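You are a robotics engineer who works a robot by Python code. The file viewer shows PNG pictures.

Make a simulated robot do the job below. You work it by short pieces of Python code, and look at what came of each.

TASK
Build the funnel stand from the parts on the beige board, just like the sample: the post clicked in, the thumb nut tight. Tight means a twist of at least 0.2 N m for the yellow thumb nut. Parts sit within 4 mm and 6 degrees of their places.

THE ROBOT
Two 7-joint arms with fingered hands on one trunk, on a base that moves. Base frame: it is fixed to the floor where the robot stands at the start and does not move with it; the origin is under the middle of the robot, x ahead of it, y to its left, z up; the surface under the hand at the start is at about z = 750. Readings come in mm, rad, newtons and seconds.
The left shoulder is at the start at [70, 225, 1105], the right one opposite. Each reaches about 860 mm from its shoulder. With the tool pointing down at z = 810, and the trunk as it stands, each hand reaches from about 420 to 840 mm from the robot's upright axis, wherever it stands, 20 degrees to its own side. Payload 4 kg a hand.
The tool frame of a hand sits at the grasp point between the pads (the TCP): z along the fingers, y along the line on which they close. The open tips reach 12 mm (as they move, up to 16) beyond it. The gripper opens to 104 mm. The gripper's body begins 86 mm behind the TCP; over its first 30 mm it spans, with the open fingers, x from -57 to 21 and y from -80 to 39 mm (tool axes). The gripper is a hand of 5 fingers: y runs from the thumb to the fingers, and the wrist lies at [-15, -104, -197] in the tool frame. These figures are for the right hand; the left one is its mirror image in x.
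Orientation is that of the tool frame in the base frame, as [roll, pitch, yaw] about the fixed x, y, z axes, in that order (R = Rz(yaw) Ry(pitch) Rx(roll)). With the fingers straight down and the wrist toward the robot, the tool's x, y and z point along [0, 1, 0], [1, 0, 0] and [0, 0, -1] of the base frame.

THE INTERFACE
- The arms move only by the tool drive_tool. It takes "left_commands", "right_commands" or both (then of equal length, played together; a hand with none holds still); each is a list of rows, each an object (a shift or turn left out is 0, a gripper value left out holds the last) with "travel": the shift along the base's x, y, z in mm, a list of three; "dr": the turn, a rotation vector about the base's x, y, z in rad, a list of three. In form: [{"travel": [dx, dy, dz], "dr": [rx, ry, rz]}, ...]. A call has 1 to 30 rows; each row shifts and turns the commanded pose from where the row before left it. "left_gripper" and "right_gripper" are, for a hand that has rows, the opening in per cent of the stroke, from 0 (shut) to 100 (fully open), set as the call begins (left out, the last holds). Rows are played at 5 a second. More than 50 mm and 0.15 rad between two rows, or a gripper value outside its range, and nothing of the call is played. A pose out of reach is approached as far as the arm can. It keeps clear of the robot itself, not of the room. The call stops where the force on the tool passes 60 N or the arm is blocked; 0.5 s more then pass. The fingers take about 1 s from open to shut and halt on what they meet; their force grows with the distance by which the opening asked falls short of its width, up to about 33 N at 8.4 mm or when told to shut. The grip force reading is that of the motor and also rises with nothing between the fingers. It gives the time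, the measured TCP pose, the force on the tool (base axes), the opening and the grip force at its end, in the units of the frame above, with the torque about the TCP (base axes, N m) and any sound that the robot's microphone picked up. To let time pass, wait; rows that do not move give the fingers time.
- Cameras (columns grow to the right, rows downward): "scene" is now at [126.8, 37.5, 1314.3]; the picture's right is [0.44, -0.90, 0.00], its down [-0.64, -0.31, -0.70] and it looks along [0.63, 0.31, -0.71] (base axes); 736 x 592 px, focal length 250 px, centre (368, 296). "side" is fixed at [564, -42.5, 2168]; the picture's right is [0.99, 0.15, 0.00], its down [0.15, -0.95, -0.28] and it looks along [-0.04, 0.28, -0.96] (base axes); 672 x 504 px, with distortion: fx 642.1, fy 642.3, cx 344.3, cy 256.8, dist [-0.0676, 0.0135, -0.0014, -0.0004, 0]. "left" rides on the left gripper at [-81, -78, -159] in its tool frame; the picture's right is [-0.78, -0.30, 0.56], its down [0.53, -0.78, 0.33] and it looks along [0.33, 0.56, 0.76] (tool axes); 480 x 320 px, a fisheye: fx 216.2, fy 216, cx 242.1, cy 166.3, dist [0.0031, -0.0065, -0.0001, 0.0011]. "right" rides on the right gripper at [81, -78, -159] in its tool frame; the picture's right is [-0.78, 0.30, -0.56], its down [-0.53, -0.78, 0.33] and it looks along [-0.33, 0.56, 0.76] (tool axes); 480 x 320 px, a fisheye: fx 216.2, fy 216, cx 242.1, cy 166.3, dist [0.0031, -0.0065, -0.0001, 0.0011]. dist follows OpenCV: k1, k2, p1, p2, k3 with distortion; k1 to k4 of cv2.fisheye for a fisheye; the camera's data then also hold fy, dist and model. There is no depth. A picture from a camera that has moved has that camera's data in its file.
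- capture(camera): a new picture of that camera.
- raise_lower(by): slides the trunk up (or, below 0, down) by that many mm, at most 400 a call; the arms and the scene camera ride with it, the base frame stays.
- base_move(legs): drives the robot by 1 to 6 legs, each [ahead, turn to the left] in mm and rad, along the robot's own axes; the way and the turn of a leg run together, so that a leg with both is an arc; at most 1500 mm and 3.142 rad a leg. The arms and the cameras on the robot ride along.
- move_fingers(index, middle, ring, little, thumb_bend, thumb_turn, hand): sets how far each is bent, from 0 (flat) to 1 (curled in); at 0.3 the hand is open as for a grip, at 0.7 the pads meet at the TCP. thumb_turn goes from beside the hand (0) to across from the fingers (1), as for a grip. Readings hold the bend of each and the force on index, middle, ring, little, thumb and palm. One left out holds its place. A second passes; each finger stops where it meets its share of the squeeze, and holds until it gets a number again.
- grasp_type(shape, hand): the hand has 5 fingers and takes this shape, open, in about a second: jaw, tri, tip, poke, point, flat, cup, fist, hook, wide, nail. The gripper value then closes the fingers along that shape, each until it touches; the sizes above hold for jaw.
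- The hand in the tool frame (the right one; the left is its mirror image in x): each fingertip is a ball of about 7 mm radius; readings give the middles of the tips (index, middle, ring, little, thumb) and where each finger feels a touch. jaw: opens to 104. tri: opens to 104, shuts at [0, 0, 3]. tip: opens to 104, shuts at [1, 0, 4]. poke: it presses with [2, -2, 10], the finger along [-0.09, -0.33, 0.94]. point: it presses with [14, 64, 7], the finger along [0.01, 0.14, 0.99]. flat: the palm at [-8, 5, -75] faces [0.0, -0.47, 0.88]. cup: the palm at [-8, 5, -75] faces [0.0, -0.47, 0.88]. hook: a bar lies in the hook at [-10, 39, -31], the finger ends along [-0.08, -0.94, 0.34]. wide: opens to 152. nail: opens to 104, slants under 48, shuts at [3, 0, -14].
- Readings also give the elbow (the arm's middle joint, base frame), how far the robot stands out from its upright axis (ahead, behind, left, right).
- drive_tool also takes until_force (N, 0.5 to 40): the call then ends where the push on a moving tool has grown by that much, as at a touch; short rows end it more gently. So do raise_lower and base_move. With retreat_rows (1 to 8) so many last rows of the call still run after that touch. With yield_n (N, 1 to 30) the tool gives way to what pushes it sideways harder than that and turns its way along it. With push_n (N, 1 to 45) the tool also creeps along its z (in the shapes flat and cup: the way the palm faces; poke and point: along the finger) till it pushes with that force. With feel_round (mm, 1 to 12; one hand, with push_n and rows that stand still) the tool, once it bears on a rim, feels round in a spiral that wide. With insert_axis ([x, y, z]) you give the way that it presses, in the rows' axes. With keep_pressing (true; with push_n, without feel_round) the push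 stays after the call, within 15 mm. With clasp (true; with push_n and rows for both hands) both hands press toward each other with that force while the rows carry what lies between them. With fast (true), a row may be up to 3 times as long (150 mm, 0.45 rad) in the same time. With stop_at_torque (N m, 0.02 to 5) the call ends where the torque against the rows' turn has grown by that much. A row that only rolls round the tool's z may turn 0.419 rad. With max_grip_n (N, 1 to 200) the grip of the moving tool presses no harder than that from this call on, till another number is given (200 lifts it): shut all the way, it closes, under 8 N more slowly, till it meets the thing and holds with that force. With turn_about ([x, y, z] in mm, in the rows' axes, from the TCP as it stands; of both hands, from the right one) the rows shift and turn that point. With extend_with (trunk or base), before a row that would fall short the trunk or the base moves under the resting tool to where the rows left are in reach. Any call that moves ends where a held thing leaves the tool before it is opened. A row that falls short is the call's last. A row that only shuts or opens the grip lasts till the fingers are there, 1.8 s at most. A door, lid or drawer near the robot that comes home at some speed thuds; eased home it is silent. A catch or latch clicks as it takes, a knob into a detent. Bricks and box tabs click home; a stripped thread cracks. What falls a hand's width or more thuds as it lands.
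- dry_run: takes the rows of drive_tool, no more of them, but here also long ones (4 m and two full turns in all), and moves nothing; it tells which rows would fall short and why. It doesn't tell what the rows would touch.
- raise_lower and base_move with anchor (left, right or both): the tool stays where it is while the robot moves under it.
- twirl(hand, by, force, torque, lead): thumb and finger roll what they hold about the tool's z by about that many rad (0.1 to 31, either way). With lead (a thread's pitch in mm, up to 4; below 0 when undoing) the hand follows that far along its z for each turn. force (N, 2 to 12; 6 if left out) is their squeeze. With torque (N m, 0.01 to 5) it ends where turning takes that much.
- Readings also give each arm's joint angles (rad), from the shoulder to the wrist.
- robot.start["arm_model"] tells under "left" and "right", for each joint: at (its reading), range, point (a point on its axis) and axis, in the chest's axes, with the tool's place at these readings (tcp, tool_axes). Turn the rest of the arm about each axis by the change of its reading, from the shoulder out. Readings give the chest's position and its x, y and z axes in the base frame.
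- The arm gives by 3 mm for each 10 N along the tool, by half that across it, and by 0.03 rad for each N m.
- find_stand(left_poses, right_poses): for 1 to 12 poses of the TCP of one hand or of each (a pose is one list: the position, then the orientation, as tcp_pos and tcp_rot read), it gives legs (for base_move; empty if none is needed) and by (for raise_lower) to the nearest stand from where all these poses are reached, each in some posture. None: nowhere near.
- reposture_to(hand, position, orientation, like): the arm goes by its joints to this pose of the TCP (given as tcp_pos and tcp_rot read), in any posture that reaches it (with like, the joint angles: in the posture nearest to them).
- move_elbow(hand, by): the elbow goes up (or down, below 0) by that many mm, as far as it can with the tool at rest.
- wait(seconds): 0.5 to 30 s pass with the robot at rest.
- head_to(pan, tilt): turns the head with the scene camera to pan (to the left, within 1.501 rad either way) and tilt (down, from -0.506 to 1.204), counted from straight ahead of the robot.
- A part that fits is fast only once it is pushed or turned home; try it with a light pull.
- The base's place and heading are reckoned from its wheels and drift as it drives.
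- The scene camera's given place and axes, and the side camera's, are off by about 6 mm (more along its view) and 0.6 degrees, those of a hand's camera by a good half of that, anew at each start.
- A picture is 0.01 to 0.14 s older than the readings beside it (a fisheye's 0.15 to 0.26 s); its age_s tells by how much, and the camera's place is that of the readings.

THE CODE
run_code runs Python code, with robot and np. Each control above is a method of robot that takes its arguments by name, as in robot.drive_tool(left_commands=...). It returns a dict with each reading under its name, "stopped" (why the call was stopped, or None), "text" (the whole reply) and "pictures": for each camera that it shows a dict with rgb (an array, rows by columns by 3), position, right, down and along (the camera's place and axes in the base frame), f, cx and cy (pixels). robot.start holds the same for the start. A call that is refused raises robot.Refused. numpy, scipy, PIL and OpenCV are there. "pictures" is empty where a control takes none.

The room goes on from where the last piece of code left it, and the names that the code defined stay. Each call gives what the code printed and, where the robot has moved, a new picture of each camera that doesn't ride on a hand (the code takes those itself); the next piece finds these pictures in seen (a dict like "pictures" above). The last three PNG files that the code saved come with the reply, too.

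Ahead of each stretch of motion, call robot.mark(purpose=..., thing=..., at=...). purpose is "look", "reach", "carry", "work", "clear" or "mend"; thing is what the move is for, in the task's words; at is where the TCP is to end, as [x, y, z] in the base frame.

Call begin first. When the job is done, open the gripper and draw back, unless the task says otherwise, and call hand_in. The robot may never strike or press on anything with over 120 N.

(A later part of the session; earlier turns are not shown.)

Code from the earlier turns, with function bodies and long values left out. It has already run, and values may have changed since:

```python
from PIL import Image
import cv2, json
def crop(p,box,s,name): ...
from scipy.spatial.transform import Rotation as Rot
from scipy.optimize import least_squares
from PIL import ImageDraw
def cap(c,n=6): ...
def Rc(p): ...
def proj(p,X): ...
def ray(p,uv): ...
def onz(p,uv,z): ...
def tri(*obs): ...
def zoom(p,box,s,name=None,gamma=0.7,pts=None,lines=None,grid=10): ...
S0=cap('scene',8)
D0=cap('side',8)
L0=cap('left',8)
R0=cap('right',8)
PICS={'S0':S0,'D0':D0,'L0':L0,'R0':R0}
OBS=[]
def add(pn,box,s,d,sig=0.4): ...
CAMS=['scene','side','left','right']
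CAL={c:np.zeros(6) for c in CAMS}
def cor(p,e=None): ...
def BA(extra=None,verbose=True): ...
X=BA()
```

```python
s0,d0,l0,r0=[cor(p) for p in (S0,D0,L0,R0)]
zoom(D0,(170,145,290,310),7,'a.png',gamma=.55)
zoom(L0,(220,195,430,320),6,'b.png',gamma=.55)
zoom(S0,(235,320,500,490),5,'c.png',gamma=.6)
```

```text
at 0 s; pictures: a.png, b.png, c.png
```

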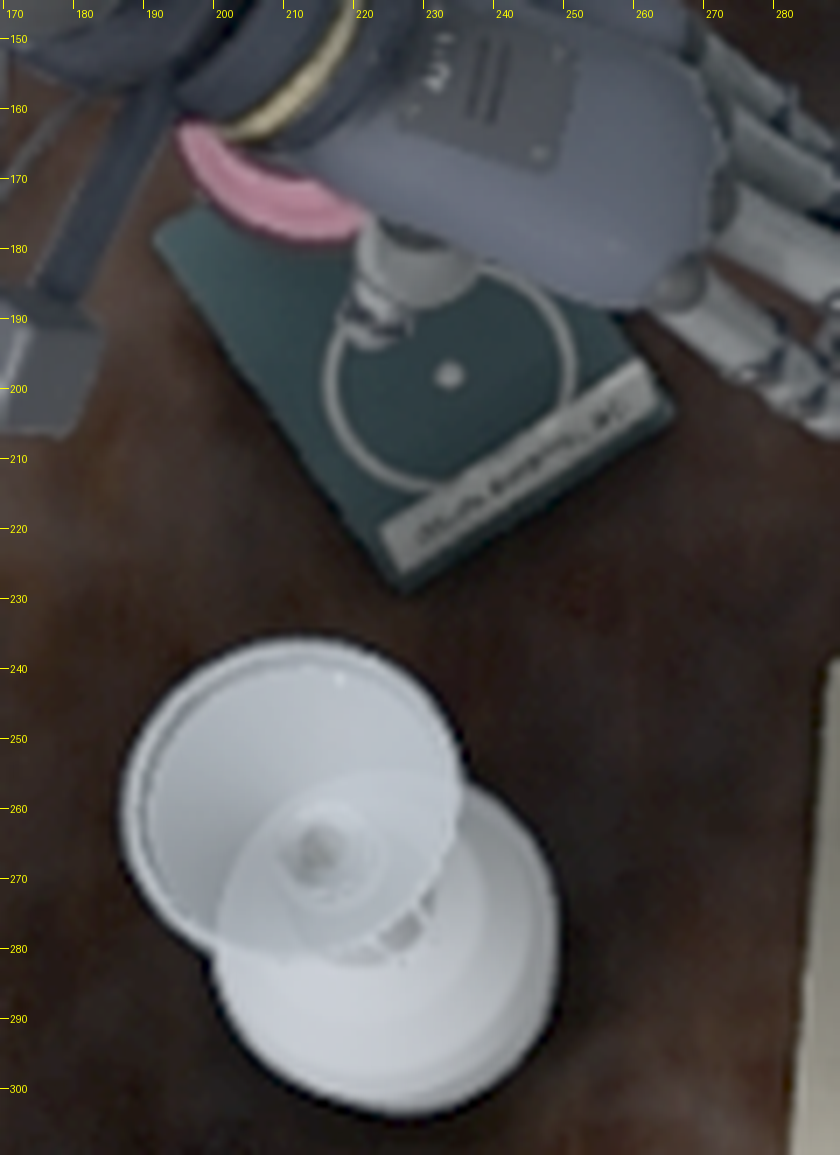

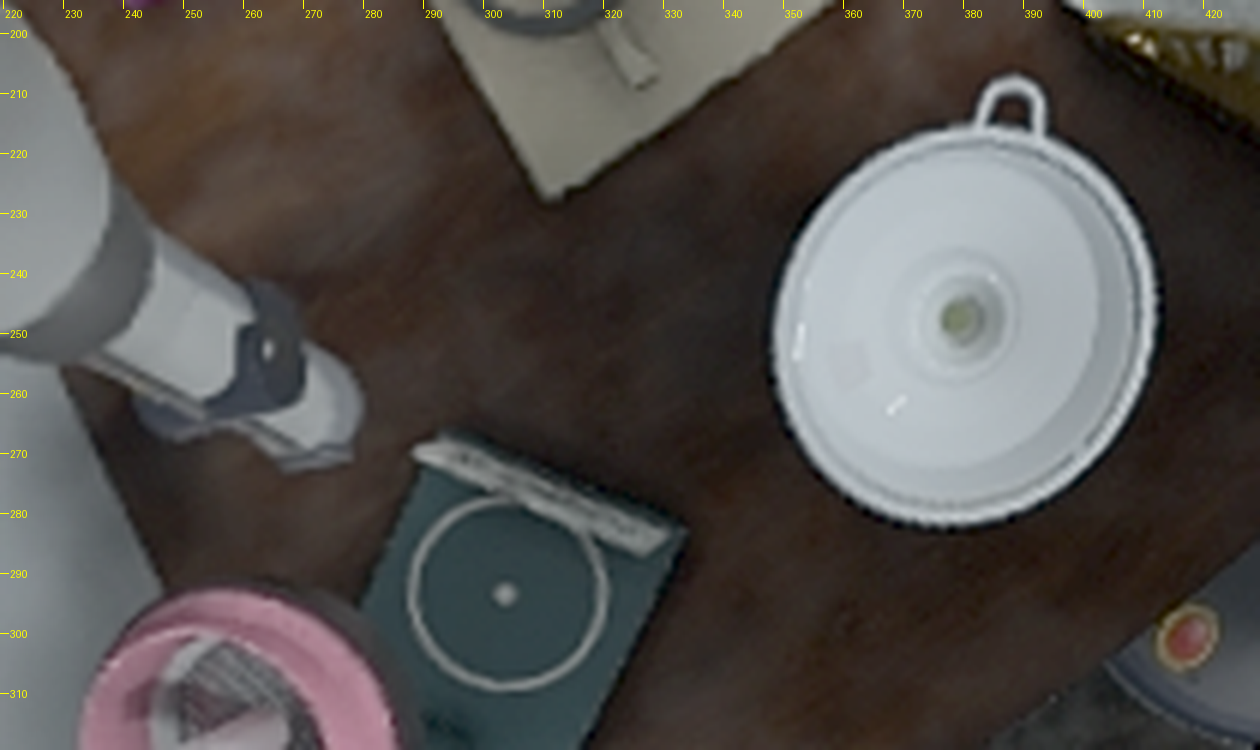

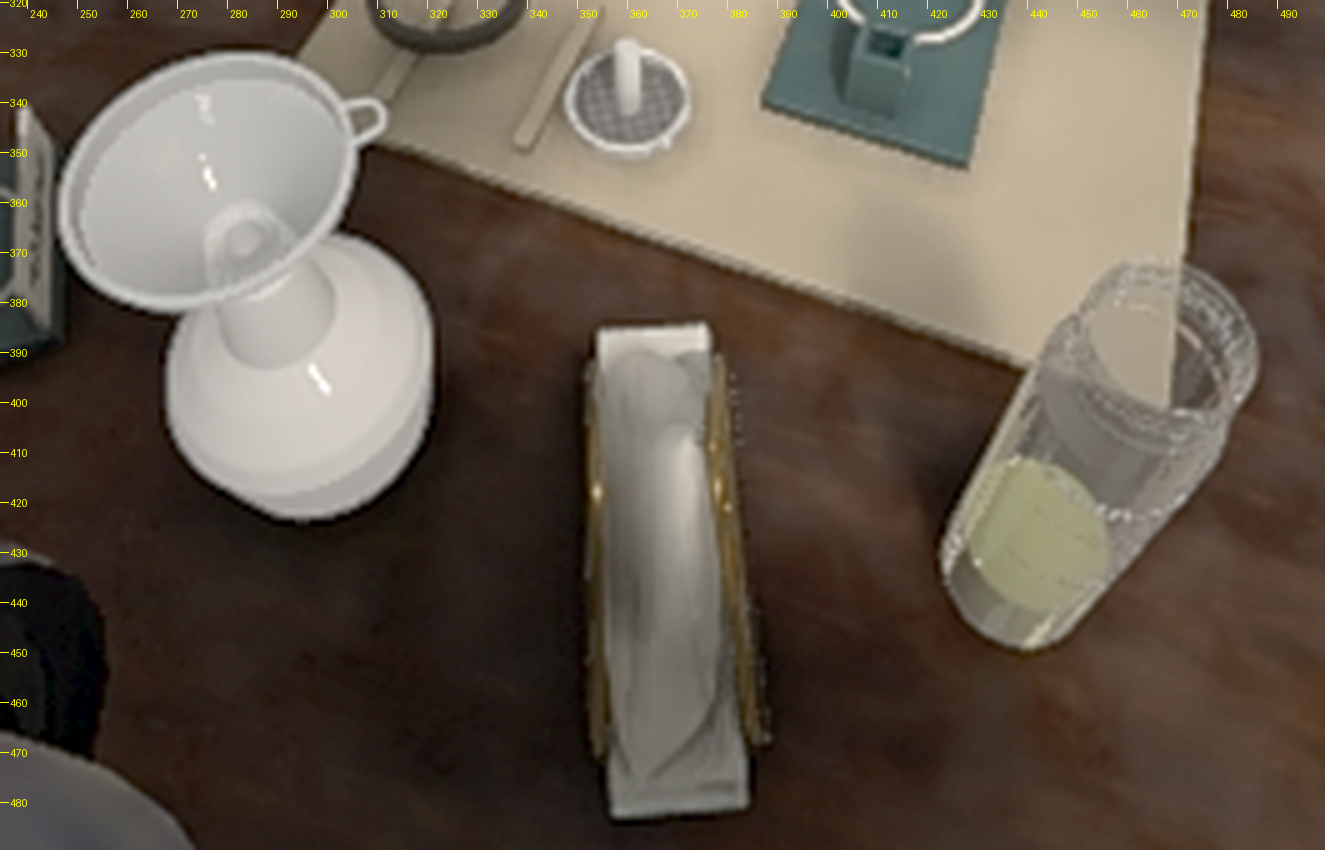

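```python
add('D0',(170,145),7,dict(sdot=(449,375),wf=(292,797)))
add('L0',(220,195),6,dict(sdot=(505,594),wf=(966,325)))
add('S0',(90,275),8,dict(sdot=(1063,777)))
add('S0',(235,320),5,dict(wf=(213,178)),sig=1)
X=BA()
s0,d0,l0,r0=[cor(p) for p in (S0,D0,L0,R0)]
U=lambda box,s,v:np.array([box[0]+v[0]/s-.5,box[1]+v[1]/s-.5])
a=onz(d0,U((170,145),7,(152,236)),X['sdot'][2]);b=onz(d0,U((170,145),7,(402,595)),X['sdot'][2]);print(a,b,np.degrees(np.arctan2(*(b-a)[1::-1])))
u=(b-a)/np.linalg.norm(b-a)
sp=X['sdot']-80*u
def hgt(p,uv,xy):
    d=ray(p,uv);o=p['position'];t=((xy[:2]-o[:2])@d[:2])/(d[:2]@d[:2]);q=o+t*d;return q[2],np.linalg.norm(q[:2]-xy[:2])
print('nut top',hgt(s0,U((90,275),8,(166,328)),sp))
print('handle top',hgt(s0,U((90,275),8,(558,193)),X['sdot']))
print('funnel rim',hgt(s0,U((90,275),8,(603,250)),X['sdot']))
print('spout end',hgt(s0,U((90,275),8,(840,518)),X['sdot']))
print('glass',onz(s0,U((235,320),5,(1030,590)),752), hgt(s0,U((235,320),5,(1165,340)),onz(s0,U((235,320),5,(1030,590)),752)))
def circ(c,r,n=40): t=np.linspace(0,2*np.pi,n);return np.array(c)+r*np.c_[np.cos(t),np.sin(t),0*t]
def sq(c,w,yaw,l=None):
    l=w if l is None else l
    R=Rot.from_euler('z',yaw,degrees=True).as_matrix();return np.array(c)+np.array([[1,1,0],[-1,1,0],[-1,-1,0],[1,-1,0],[1,1,0]])*[l/2,w/2,0]@R.T
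def box3(c,w,yaw,z0,z1,l=None):
    a=sq([c[0],c[1],z0],w,yaw,l);b=sq([c[0],c[1],z1],w,yaw,l);return [a,b]+[np.array([a[i],b[i]]) for i in range(4)]
at=lambda c,z:np.array([c[0],c[1],z])
sy=np.degrees(np.arctan2(u[1],u[0]));print(sp,sy)
ls=box3(sp,18,sy,805,968)+box3(sp,27,sy,968,980)+[circ(at(sp,980),15),circ(at(sp,996),15),circ(at(X['sdot'],968),45),circ(at(X['sdot'],980),45),circ(at(X['sdot'],983),40),circ(at(X['sdot'],1003),35)]
zoom(s0,(90,275,260,410),8,'a.png',lines=ls)
```

```text
scene [-1.14  2.06  3.71] [-0.49  0.25 -0.06]
side [0.54 0.47 2.91] [0.05 0.37 0.01]
left [-0.22  1.13  1.32] [-0.4  -0.13 -0.01]
right [ 3.05 -0.41 -1.31] [-0.1   0.03  0.04]
BFL [636.26 417.6  755.12]
BFR [682.09 -42.53 755.14]
BNL [376.08 391.75 755.16]
BNR [420.31 -66.76 755.12]
bFL [637.98 171.14 765.33]
bFR [650.93  62.93 765.31]
bNL [483.95 154.63 765.25]
bNR [495.08  47.01 765.23]
dot [593.47 112.07 765.32]
fun [592.56 247.06 857.77]
nut [615.04 322.51 776.25]
rc [473.81 339.87 773.69]
rh [552.01 347.42 769.83]
sdot [232.78 467.97 764.05]
sock [513.89 103.3  809.34]
stud [583.28 360.14 987.29]
sv [452.59 216.11 814.01]
wf [258.32 268.05 948.  ]
[123.07 501.58 764.05] [233.03 389.1  764.05] -45.64830901856936
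nut top (np.float64(997.686429766108), np.float64(2.3143495843886335))
handle top (np.float64(1013.0448211397756), np.float64(0.23341191495074684))
funnel rim (np.float64(996.1161578201647), np.float64(0.7964327687992017))
spout end (np.float64(896.8588597606263), np.float64(0.0004204599018816199))
glass [323.53 -30.44 752.  ] (np.float64(969.3276722965434), np.float64(9.304429159870406))
[176.86 525.17 764.05] -45.64830901856936
at 0 s; pictures: a.png
```

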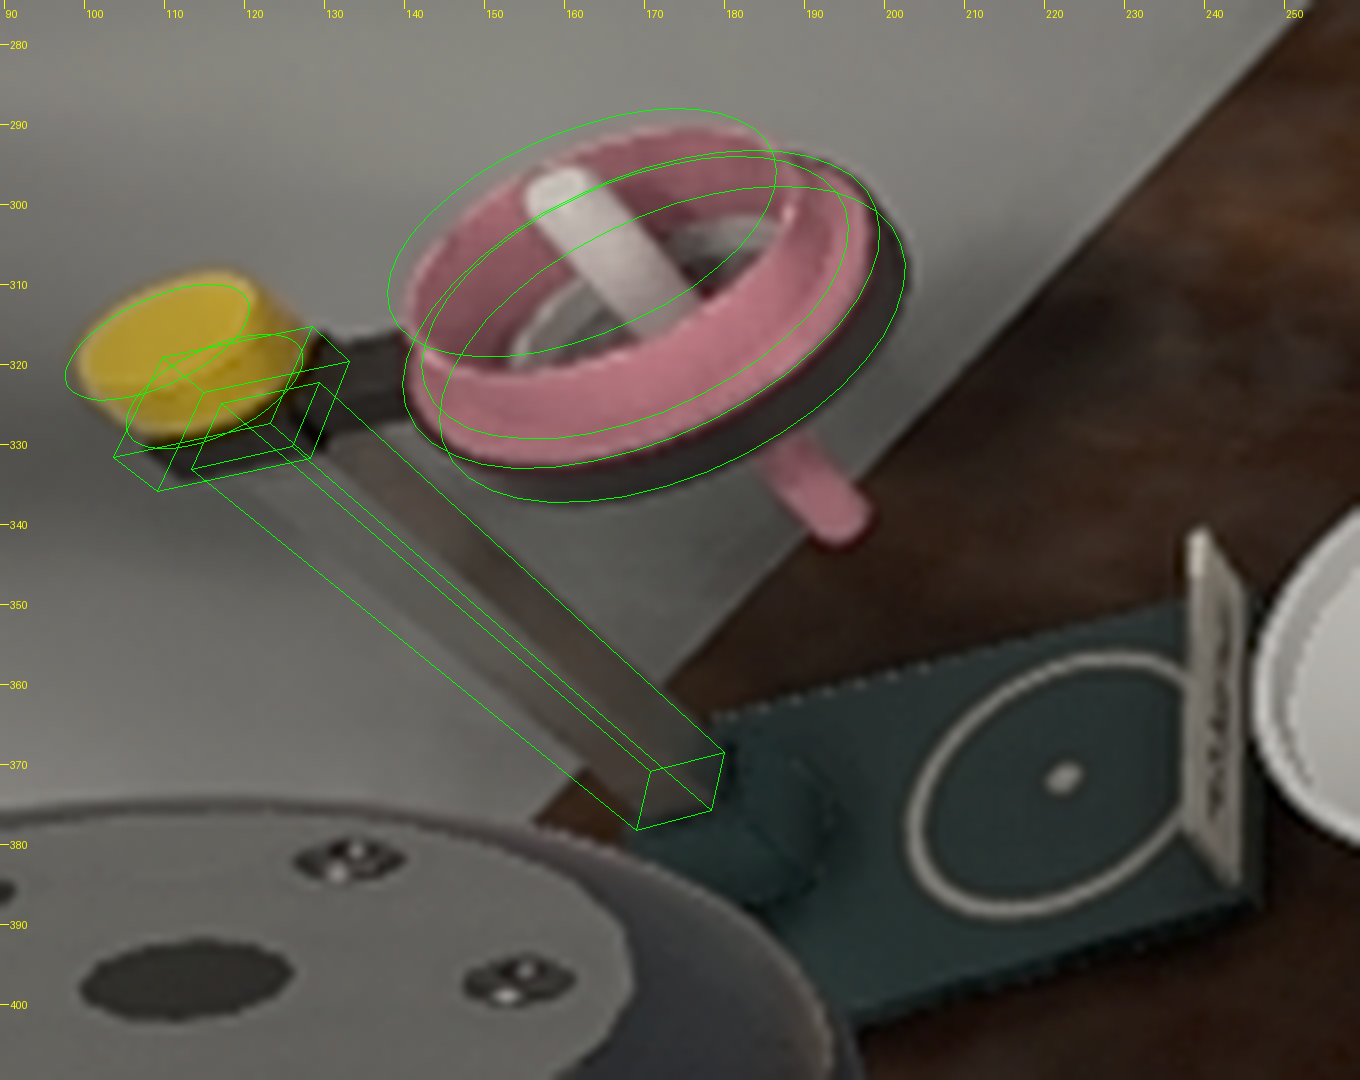

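```python
from scipy.interpolate import CubicSpline, PchipInterpolator
from scipy.spatial.transform import Slerp
ST=dict(robot.start)
def upd(r):
    global LAST
    LAST=r
    for k,v in r.items():
        if k not in('pictures',): ST[k]=v
    return r
def pose(h): return np.array(ST[h+'_tcp_pos'],float),Rot.from_euler('xyz',ST[h+'_tcp_rot'])
def down(yaw): return Rot.from_euler('xyz',[np.pi,0,np.pi/2+np.radians(yaw)])
def plan(h,wps,step=38,astep=0.115,n=None,start=None,ease=True):
    p0,R0_=pose(h) if start is None else start
    Ps=[p0];Rs=[R0_]
    for p,R in wps: Ps.append(np.array(p,float));Rs.append(Rs[-1] if R is None else R)
    Ps=np.array(Ps)
    seg=[max(np.linalg.norm(Ps[i+1]-Ps[i])/step,(Rs[i+1]*Rs[i].inv()).magnitude()/astep,1e-3) for i in range(len(Ps)-1)]
    s=np.r_[0,np.cumsum(seg)];fp=PchipInterpolator(s,Ps);fr=Slerp(s,Rot.concatenate(Rs))
    N=n or max(1,int(np.ceil(s[-1]))+(2 if ease else 0))
    while True:
        w=np.ones(N)
        if ease and N>=3: w[0]=w[-1]=.4
        if ease and N>=6: w[1]=w[-2]=.8
        t=np.clip(np.r_[0,np.cumsum(w)]/w.sum()*s[-1],0,s[-1]);P=fp(t);R=fr(t)
        rows=[{'travel':[float(x) for x in P[i+1]-P[i]],'dr':[float(x) for x in (R[i+1]*R[i].inv()).as_rotvec()]} for i in range(N)]
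        if max(np.linalg.norm(r['travel']) for r in rows)<49.5 and max(np.linalg.norm(r['dr']) for r in rows)<.148: return rows
        N+=1
def show(h,r=None):
    r=r or LAST
    p,R=pose(h);e=np.degrees(R.as_euler('xyz'))
    print(h,'t',ST['t'],'pos',p,'rpy',e-[180*np.sign(e[0]),0,90],'F',ST[h+'_force'],'T',ST[h+'_ft_torque'],'w',ST[h+'_gripper_width'],'gf',ST[h+'_gripper_force'],'ff',ST[h+'_finger forces'],'elbow',ST[h+'_elbow'],'stopped',r.get('stopped'))
    known=('stopped','text','pictures','t','trunk travel left (down, up)','robot x, y, heading','stands out','chest position','chest axes','head pan, tilt')
    for k,v in r.items():
        if k not in known and not k.startswith(('left_','right_')): print('   ',k,v)
def drive(h,rows,grip=None,**kw):
    a={h+'_commands':rows}
    if grip is not None: a[h+'_gripper']=grip
    r=upd(robot.drive_tool(**a,**kw));show(h,r);return r
def go(h,wps,grip=None,step=38,astep=.115,n=None,ease=True,**kw): return drive(h,plan(h,wps,step,astep,n,ease=ease),grip,**kw)
def dry(h,wps):
    p,R=pose(h);rows=[]
    for q,Q in wps:
        Q=R if Q is None else Q
        rows.append({'travel':[float(x) for x in np.array(q)-p],'dr':[float(x) for x in (Q*R.inv()).as_rotvec()]});p,R=np.array(q,float),Q
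    r=robot.dry_run(**{h+'_commands':rows});print(r['text']);return r
r=dry('left',[([583,358,1020],down(6)),([583,358,942],None),([583,358,1060],None),([514,101,1030],None),([514,101,952],None)])
print(r.keys())
r=dry('left',[([514,101,1050],down(6)),([552,348,900],down(96)),([552,348,768],None),([552,348,900],None),([514,250,1020],down(6)),([514,103,1020],down(-84)),([514,103,974],None)])
r=dry('left',[([615,322,900],down(6)),([615,322,768],None),([514,103,1030],None),([592,247,850],None),([593,112,1100],None),([452,216,805],None)])
```

```text
every row is in reach
left fingertips at the last pose, as now bent (base frame): [[571.0, 101.0, 950.0], [570.0, 118.0, 949.0], [570.0, 135.0, 953.0], [565.0, 149.0, 972.0], [454.0, 94.0, 951.0]]
dict_keys(['stopped', 'text', 'every row is in reach', 'left fingertips at the last pose, as now bent (base frame)', 'pictures'])
left hand would fall short: row 3, 4 (row 3: joint 1, 2 at its end (1 is at the shoulder); short by 66.0 mm and 0.0 rad; another posture of the arm reaches the last pose; with extend_with the robot looks for a place from which the rows are in reach)
left fingertips at the last pose, as now bent (base frame): [[513.0, 44.0, 972.0], [530.0, 45.0, 971.0], [547.0, 46.0, 975.0], [562.0, 50.0, 994.0], [507.0, 161.0, 973.0]]
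left hand would fall short: row 5 (row 5: joint 1, 2 at its end (1 is at the shoulder); short by 21.0 mm and 0.0 rad; another posture of the arm reaches the last pose; with extend_with the robot looks for a place from which the rows are in reach)
left fingertips at the last pose, as now bent (base frame): [[509.0, 216.0, 803.0], [508.0, 233.0, 802.0], [508.0, 250.0, 806.0], [503.0, 264.0, 825.0], [392.0, 209.0, 804.0]]
at 0 s; pictures: scene, side
```

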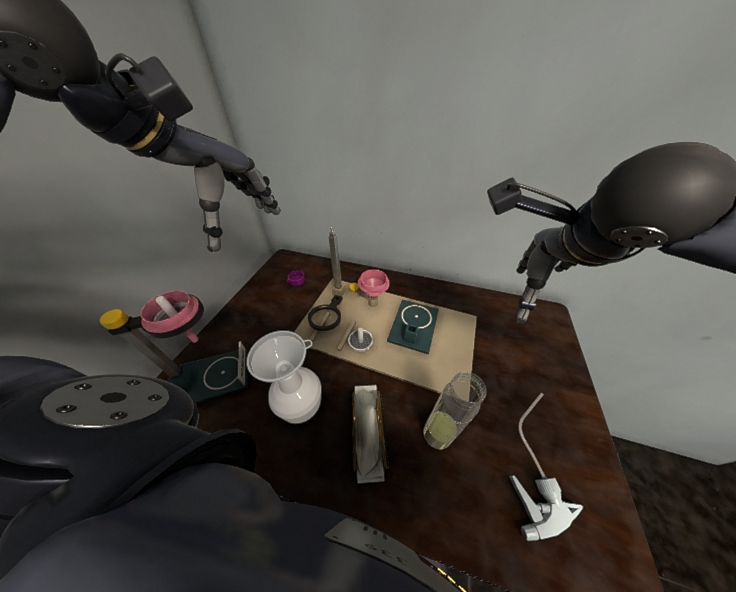

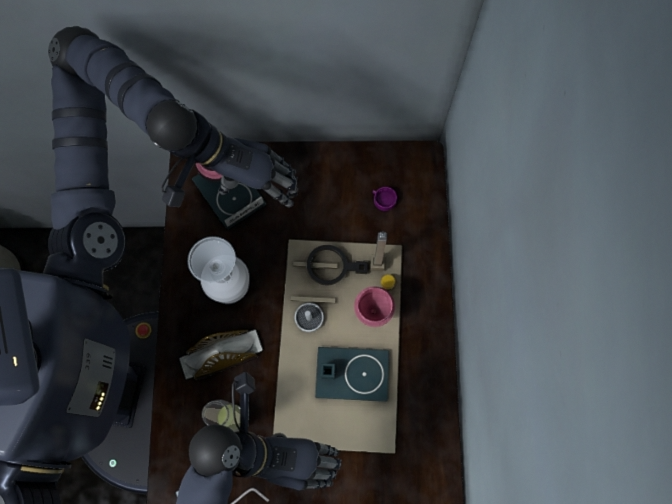

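```python
AM=robot.start['arm_model']
def fk(h,q,chest=None):
    m=AM[h];chest=np.array(ST['chest position']) if chest is None else chest
    R=np.eye(3);t=np.zeros(3);pts=[]
    for i in range(7):
        a=np.array(m['axis'][i]);a/=np.linalg.norm(a);p=np.array(m['point'][i])
        pts.append(R@p+t+chest)
        Q=Rot.from_rotvec(a*(q[i]-m['at'][i])).as_matrix()
        t=R@(p-Q@p)+t;R=R@Q
    return R@np.array(m['tcp'])+t+chest,Rot.from_matrix(R@np.array(m['tool_axes']).T),np.array(pts)
def ik(h,p,R,q0,ez=None,w=.02):
    lo,hi=np.array(AM[h]['range']).T
    def res(q):
        P,Q,pts=fk(h,q);r=np.r_[(P-p),200*(Q*R.inv()).as_rotvec(),w*(q-q0)]
        if ez is not None: r=np.r_[r,.1*(pts[3,2]-ez)]
        return r
    s=least_squares(res,np.clip(q0,lo+1e-3,hi-1e-3),bounds=(lo,hi));return s.x,np.linalg.norm(s.fun[:6]),fk(h,s.x)[2]
qL=np.array(ST['left_joint angles']);qR=np.array(ST['right_joint angles'])
tests=[('posthover',[583,358,1020],6),('post',[583,358,942],6),('sock',[514,101,952],6),('ring',[552,348,768],96),('ringtop',[514,103,974],-84),('nut',[615,322,768],6),('nuttop',[514,103,990],6),('fun',[592,247,850],6),('funtop',[593,112,1090],6),('sv',[452,216,805],6)]
for name,q0 in [('cur',qL),('normal',np.array([1.92,.56,-1.54,2.03,-1.85,1.57,-1.67])),('normal2',np.array([1.92,.56,-1.54,2.03,1.3,-1.57,1.5]))]:
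    print(name)
    for n,p,y in tests:
        q,e,pts=ik('left',np.array(p),down(y),q0,ez=1170);print('  ',n,q,round(e,1),'elbow',pts[3],'wrist',pts[5])
```

```text
cur
   posthover [ 2.03  1.14 -1.82  1.74  1.36 -1.22  0.74] 0.0 elbow [ 211.64  515.56 1170.  ] wrist [ 477.46  362.05 1217.23]
   post [ 2.07  1.14 -2.1   1.79  1.28 -0.99  0.86] 0.0 elbow [ 209.75  516.47 1170.  ] wrist [ 477.46  362.06 1139.23]
   sock [-1.15  2.53  1.24  2.07  1.17 -1.33  1.63] 0.2 elbow [ 329.05  398.61 1213.58] wrist [ 408.45  105.33 1149.24]
   ring [ 1.85  0.51 -2.52  1.49  1.54 -1.34  2.58] 0.0 elbow [ 356.34  376.2  1170.  ] wrist [547.9  242.54 965.3 ]
   ringtop [ 1.85  0.77 -1.75  1.7   2.15 -1.03 -0.67] 0.0 elbow [ 311.41  440.44 1170.  ] wrist [ 517.96  208.5  1171.25]
   nut [ 1.9   0.76 -2.56  1.61  0.91 -0.51  1.49] 0.0 elbow [ 308.01  444.18 1170.  ] wrist [509.48 326.1  965.25]
   nuttop [-1.15  2.5   1.36  2.05  1.24 -1.42  1.55] 0.2 elbow [ 324.35  405.1  1214.05] wrist [ 408.44  107.33 1187.22]
   fun [ 1.91  0.85 -2.2   1.83  1.   -0.9   1.37] 0.0 elbow [ 292.25  460.05 1170.  ] wrist [ 486.48  251.09 1047.24]
   funtop [-1.15  2.57  1.56  1.66  1.34 -1.49  1.18] 5.2 elbow [ 333.02  386.75 1222.18] wrist [ 483.85  122.7  1285.34]
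   sv [ 1.94  0.89 -2.42  2.31  0.62 -1.09  1.87] 0.0 elbow [ 278.29  472.44 1170.  ] wrist [ 346.5   220.11 1002.26]
normal
   posthover [ 2.03  1.14 -1.82  1.74 -1.78  1.22 -2.4 ] 0.0 elbow [ 211.75  515.51 1170.  ] wrist [ 477.58  362.02 1217.32]
   post [ 2.07  1.14 -2.1   1.79 -1.87  0.99 -2.28] 0.0 elbow [ 209.85  516.42 1170.  ] wrist [ 477.58  362.01 1139.32]
   sock [ 1.82  0.65 -1.7   2.07 -2.04  1.47 -1.57] 0.0 elbow [ 337.89  406.7  1170.  ] wrist [ 408.56  104.97 1149.29]
   ring [ 1.85  0.51 -2.52  1.49 -1.6   1.34 -0.56] 0.0 elbow [ 356.44  376.03 1170.  ] wrist [548.03 242.5  965.25]
   ringtop [ 2.1   0.77 -2.03  2.08 -1.58  0.68 -3.  ] 84.3 elbow [ 289.76  441.57 1222.23] wrist [ 422.    168.72 1154.97]
   nut [ 1.9   0.76 -2.56  1.61 -2.23  0.51 -1.65] 0.0 elbow [ 308.06  444.12 1170.  ] wrist [509.56 325.98 965.3 ]
   nuttop [ 1.81  0.65 -1.57  2.05 -1.98  1.56 -1.65] 0.0 elbow [ 336.58  408.61 1170.  ] wrist [ 408.56  106.98 1187.3 ]
   fun [ 1.91  0.84 -2.2   1.83 -2.14  0.9  -1.77] 0.0 elbow [ 292.33  459.98 1170.  ] wrist [ 486.56  250.98 1047.3 ]
   funtop [ 1.77  0.53 -1.28  1.63 -1.98  1.7  -2.03] 0.0 elbow [ 358.13  372.79 1170.  ] wrist [ 487.57  116.   1287.31]
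   sv [ 1.94  0.89 -2.41  2.31 -2.53  1.09 -1.27] 0.0 elbow [ 278.41  472.34 1170.  ] wrist [ 346.54  219.96 1002.28]
normal2
   posthover [ 2.03  1.14 -1.82  1.74  1.36 -1.22  0.74] 0.0 elbow [ 211.64  515.56 1170.  ] wrist [ 477.46  362.05 1217.23]
   post [ 2.07  1.14 -2.1   1.79  1.28 -0.99  0.86] 0.0 elbow [ 209.75  516.47 1170.  ] wrist [ 477.46  362.06 1139.23]
   sock [ 1.82  0.65 -1.7   2.07  1.1  -1.47  1.57] 0.0 elbow [ 337.81  406.82 1170.  ] wrist [ 408.49  105.1  1149.25]
   ring [ 1.85  0.51 -2.52  1.49  1.54 -1.34  2.58] 0.0 elbow [ 356.34  376.2  1170.  ] wrist [547.9  242.54 965.3 ]
   ringtop [ 1.85  0.77 -1.75  1.7   2.15 -1.03 -0.67] 0.0 elbow [ 311.41  440.44 1170.  ] wrist [ 517.96  208.5  1171.25]
   nut [ 1.9   0.76 -2.56  1.61  0.91 -0.51  1.49] 0.0 elbow [ 308.01  444.18 1170.  ] wrist [509.48 326.1  965.25]
   nuttop [ 1.81  0.65 -1.57  2.05  1.16 -1.56  1.49] 0.0 elbow [ 336.49  408.72 1170.  ] wrist [ 408.48  107.1  1187.25]
   fun [ 1.91  0.85 -2.2   1.83  1.   -0.9   1.37] 0.0 elbow [ 292.25  460.05 1170.  ] wrist [ 486.48  251.09 1047.24]
   funtop [ 1.77  0.53 -1.28  1.63  1.16 -1.7   1.12] 0.0 elbow [ 358.06  372.92 1170.  ] wrist [ 487.47  116.07 1287.24]
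   sv [ 1.94  0.89 -2.42  2.31  0.62 -1.09  1.87] 0.0 elbow [ 278.29  472.44 1170.  ] wrist [ 346.5   220.11 1002.26]
at 0 s; pictures: none, as the robot has not moved
```

```python
hov=np.array([572,356,1035.])
qh,e,pts=ik('left',hov,down(6),np.array([2.03,1.14,-1.82,1.74,1.36,-1.22,.74]),ez=1180);print(qh,e,pts[3])
for s in np.linspace(0,1,11):
    P,Q,pts=fk('left',qL+(qh-qL)*s);print(round(s,1),P,np.degrees((Q*down(6).inv()).as_rotvec()),'elbow',pts[3],'wrist',pts[5])
ls=box3(X['stud'],18,6,775,960)+box3(X['stud'],12,6,960,972)+[np.array([at(X['stud'],972),at(X['stud'],988)])]
ims=[zoom(s0,(315,220,355,300),10,lines=ls),zoom(l0,(235,105,295,170),10,lines=ls),zoom(d0,(360,225,400,275),10,lines=ls)]
def hcat(ims,name):
    W=sum(i.width for i in ims);H=max(i.height for i in ims);o=Image.new('RGB',(W,H));x=0
    for i in ims:o.paste(i,(x,0));x+=i.width
    o.save(name)
hcat(ims,'a.png')
```

```text
[ 2.12  1.15 -1.88  1.76  1.4  -1.23  0.75] 3.8757637951946834e-07 [ 203.58  516.97 1180.  ]
0.0 [ 348.4   352.75 1116.3 ] [-0.03  0.08 -5.98] elbow [   5.62  533.05 1202.81] wrist [ 244.12  367.85 1313.66]
0.1 [ 367.05  365.81 1107.69] [-5.75 -1.32 -3.65] elbow [  14.37  542.12 1175.11] wrist [ 258.12  396.29 1300.72]
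0.2 [ 388.07  373.38 1096.17] [-10.55  -2.02  -2.18] elbow [  29.19  548.67 1151.12] wrist [ 276.62  417.22 1285.14]
0.3 [ 411.19  375.22 1083.1 ] [-14.22  -2.11  -1.43] elbow [  49.01  552.66 1132.14] wrist [ 299.29  429.8  1268.98]
0.4 [ 435.74  371.91 1069.75] [-16.58  -1.73  -1.24] elbow [  72.49  554.14 1119.17] wrist [ 325.11  433.93 1254.05]
0.5 [ 460.81  364.83 1057.16] [-17.5   -1.05  -1.42] elbow [  98.11  553.17 1112.87] wrist [ 352.61  430.31 1241.71]
0.6 [ 485.56  356.04 1046.14] [-16.88  -0.27  -1.75] elbow [ 124.28  549.88 1113.57] wrist [ 380.15  420.3  1232.72]
0.7 [ 509.36  348.09 1037.4 ] [-14.73   0.39  -2.  ] elbow [ 149.36  544.43 1121.19] wrist [ 406.24  405.86 1227.36]
0.8 [ 531.84  343.73 1031.76] [-11.11   0.76  -1.93] elbow [ 171.83  536.99 1135.32] wrist [ 429.74  389.33 1225.54]
0.9 [ 552.81  345.63 1030.41] [-6.14  0.67 -1.33] elbow [ 190.3   527.77 1155.25] wrist [ 449.94  373.25 1227.15]
1.0 [ 572.  356. 1035.] [0. 0. 0.] elbow [ 203.58  516.97 1180.  ] wrist [ 466.46  360.05 1232.23]
at 0 s; pictures: a.png
```

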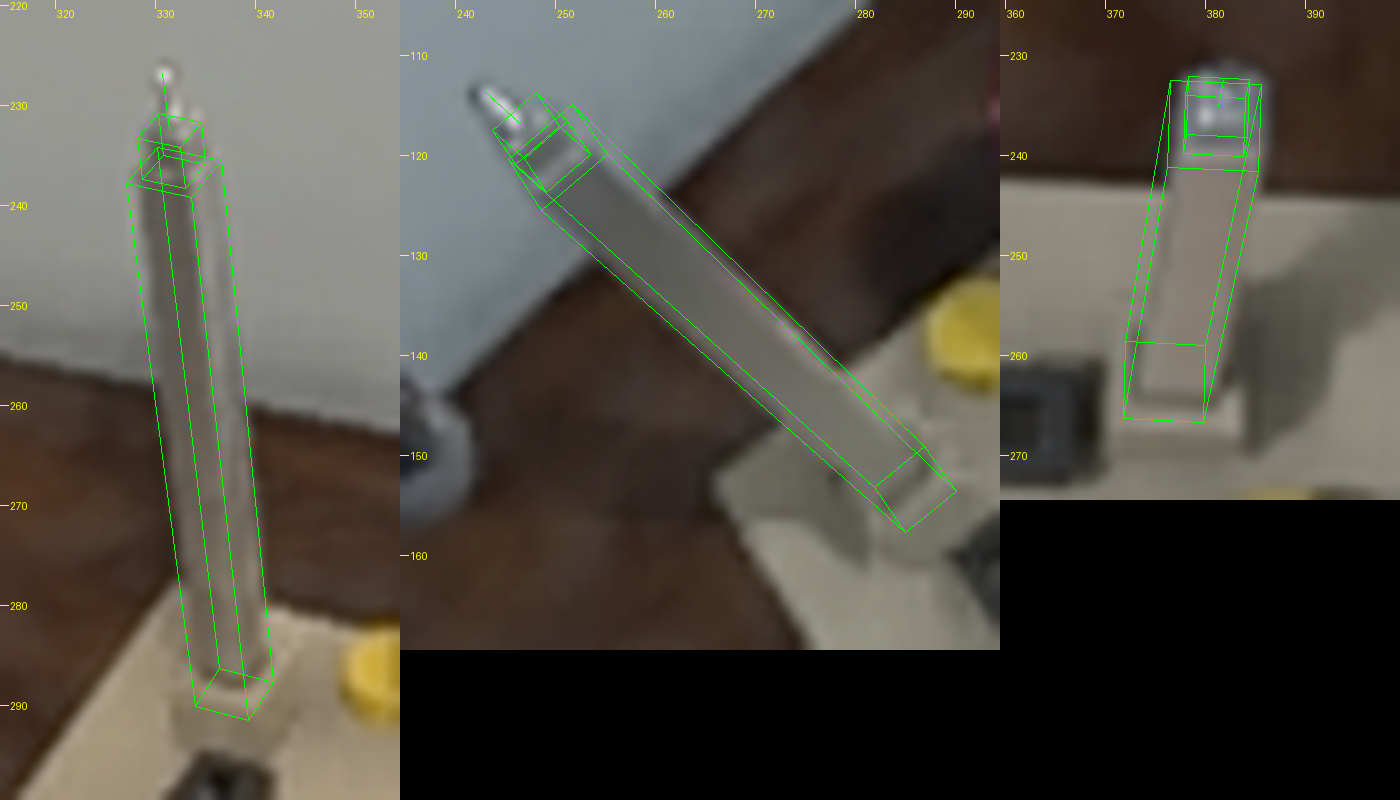

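```python
robot.mark(purpose='reach',thing='post',at=[583,358,942])
upd(robot.grasp_type(shape='tri',hand='left'));print(ST['left_fingertips'],ST['left_bend'])
upd(robot.reposture_to(hand='left',position=[float(x) for x in hov],orientation=[float(x) for x in down(6).as_euler('xyz')],like=[float(x) for x in qh]));show('left')
print(ST['left_joint angles'],ST['chest position'])
L1=cap('left');S1=cap('scene');D1=cap('side')
ls=box3(X['stud'],16,6,785,961)+box3(X['stud'],11,6,961,972)+[np.array([at(X['stud'],972),at(X['stud'],988)])]
zoom(cor(L1),(0,0,480,320),3,'a.png',lines=ls,pts=list(X.values()),grid=20)
```

```text
[[-7.9, 58.8, 3.3], [9.4, 59.3, 3.6], [24.9, -7.7, -50.8], [36.0, -10.3, -56.1], [0.1, -59.1, 1.7]] [0.31, 0.3, 0.92, 0.92, 0.3, 0.97]
left t 4.1 pos [ 572.2  354.7 1034.3] rpy [0.26 0.06 5.8 ] F [-0.6, -0.3, -0.2] T [0.0, 0.03, 0.03] w 102.4 gf 0.1 ff [0.1, 0.0, 0.1, 0.1, 0.0, 0.1] elbow [206.1, 519.3, 1166.1] stopped None
[2.033, 1.154, -1.761, 1.761, 1.377, -1.276, 0.738] [0.7, 0.4, 1104.3]
at 4 s; pictures: scene, side, a.png
```

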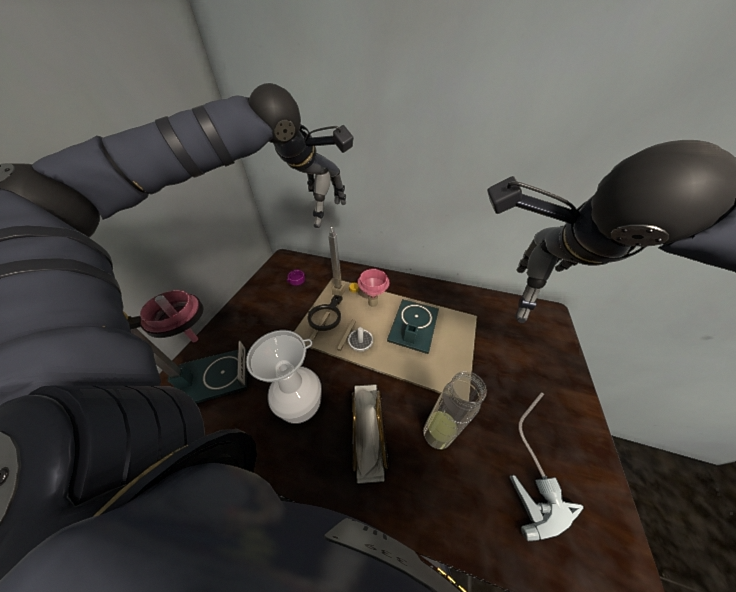

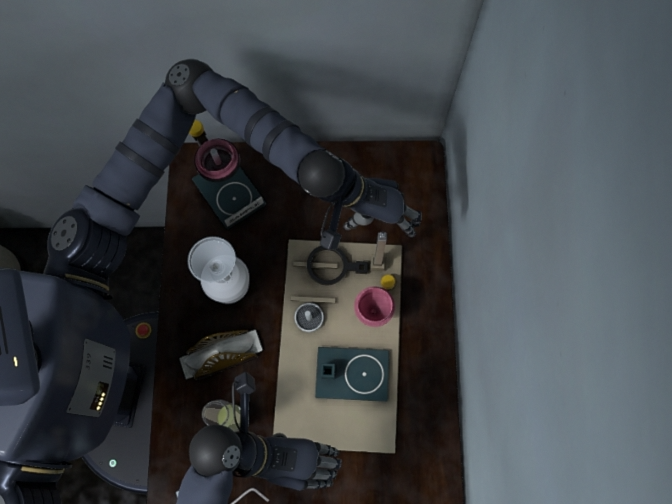

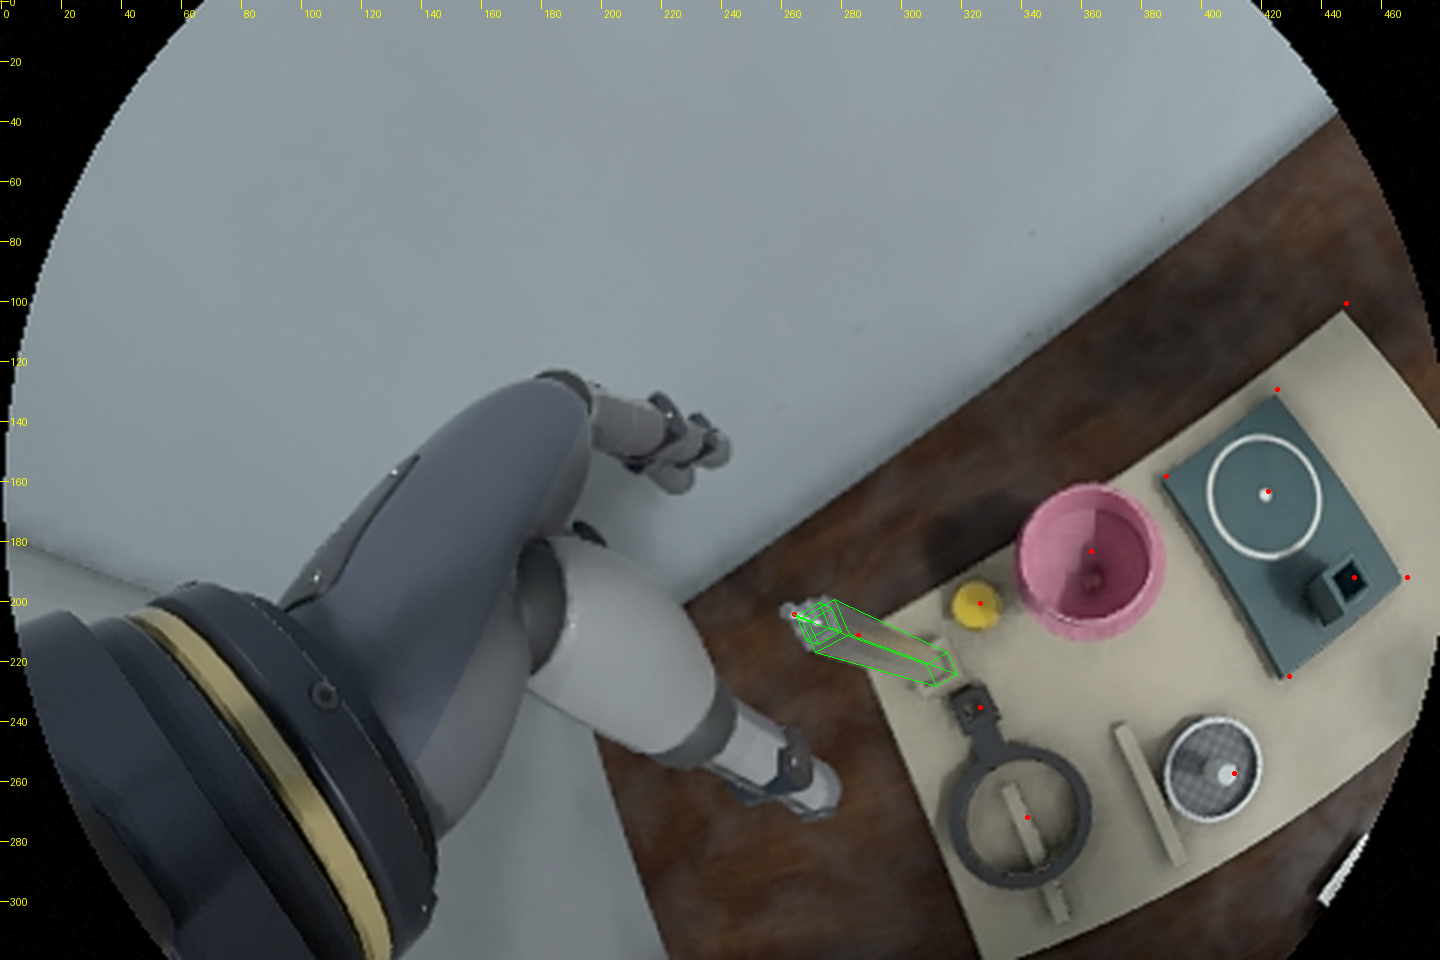

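```python
zoom(L1,(250,155,400,310),8,'a.png',gamma=.6)
zoom(L1,(370,95,480,290),7,'b.png',gamma=.6)
hcat([zoom(L1,(190,120,290,280),7,gamma=.6,pts=None),zoom(D1,(335,195,430,250),7,gamma=.6)],'c.png')
```

```text
at 4 s; pictures: a.png, b.png, c.png
```

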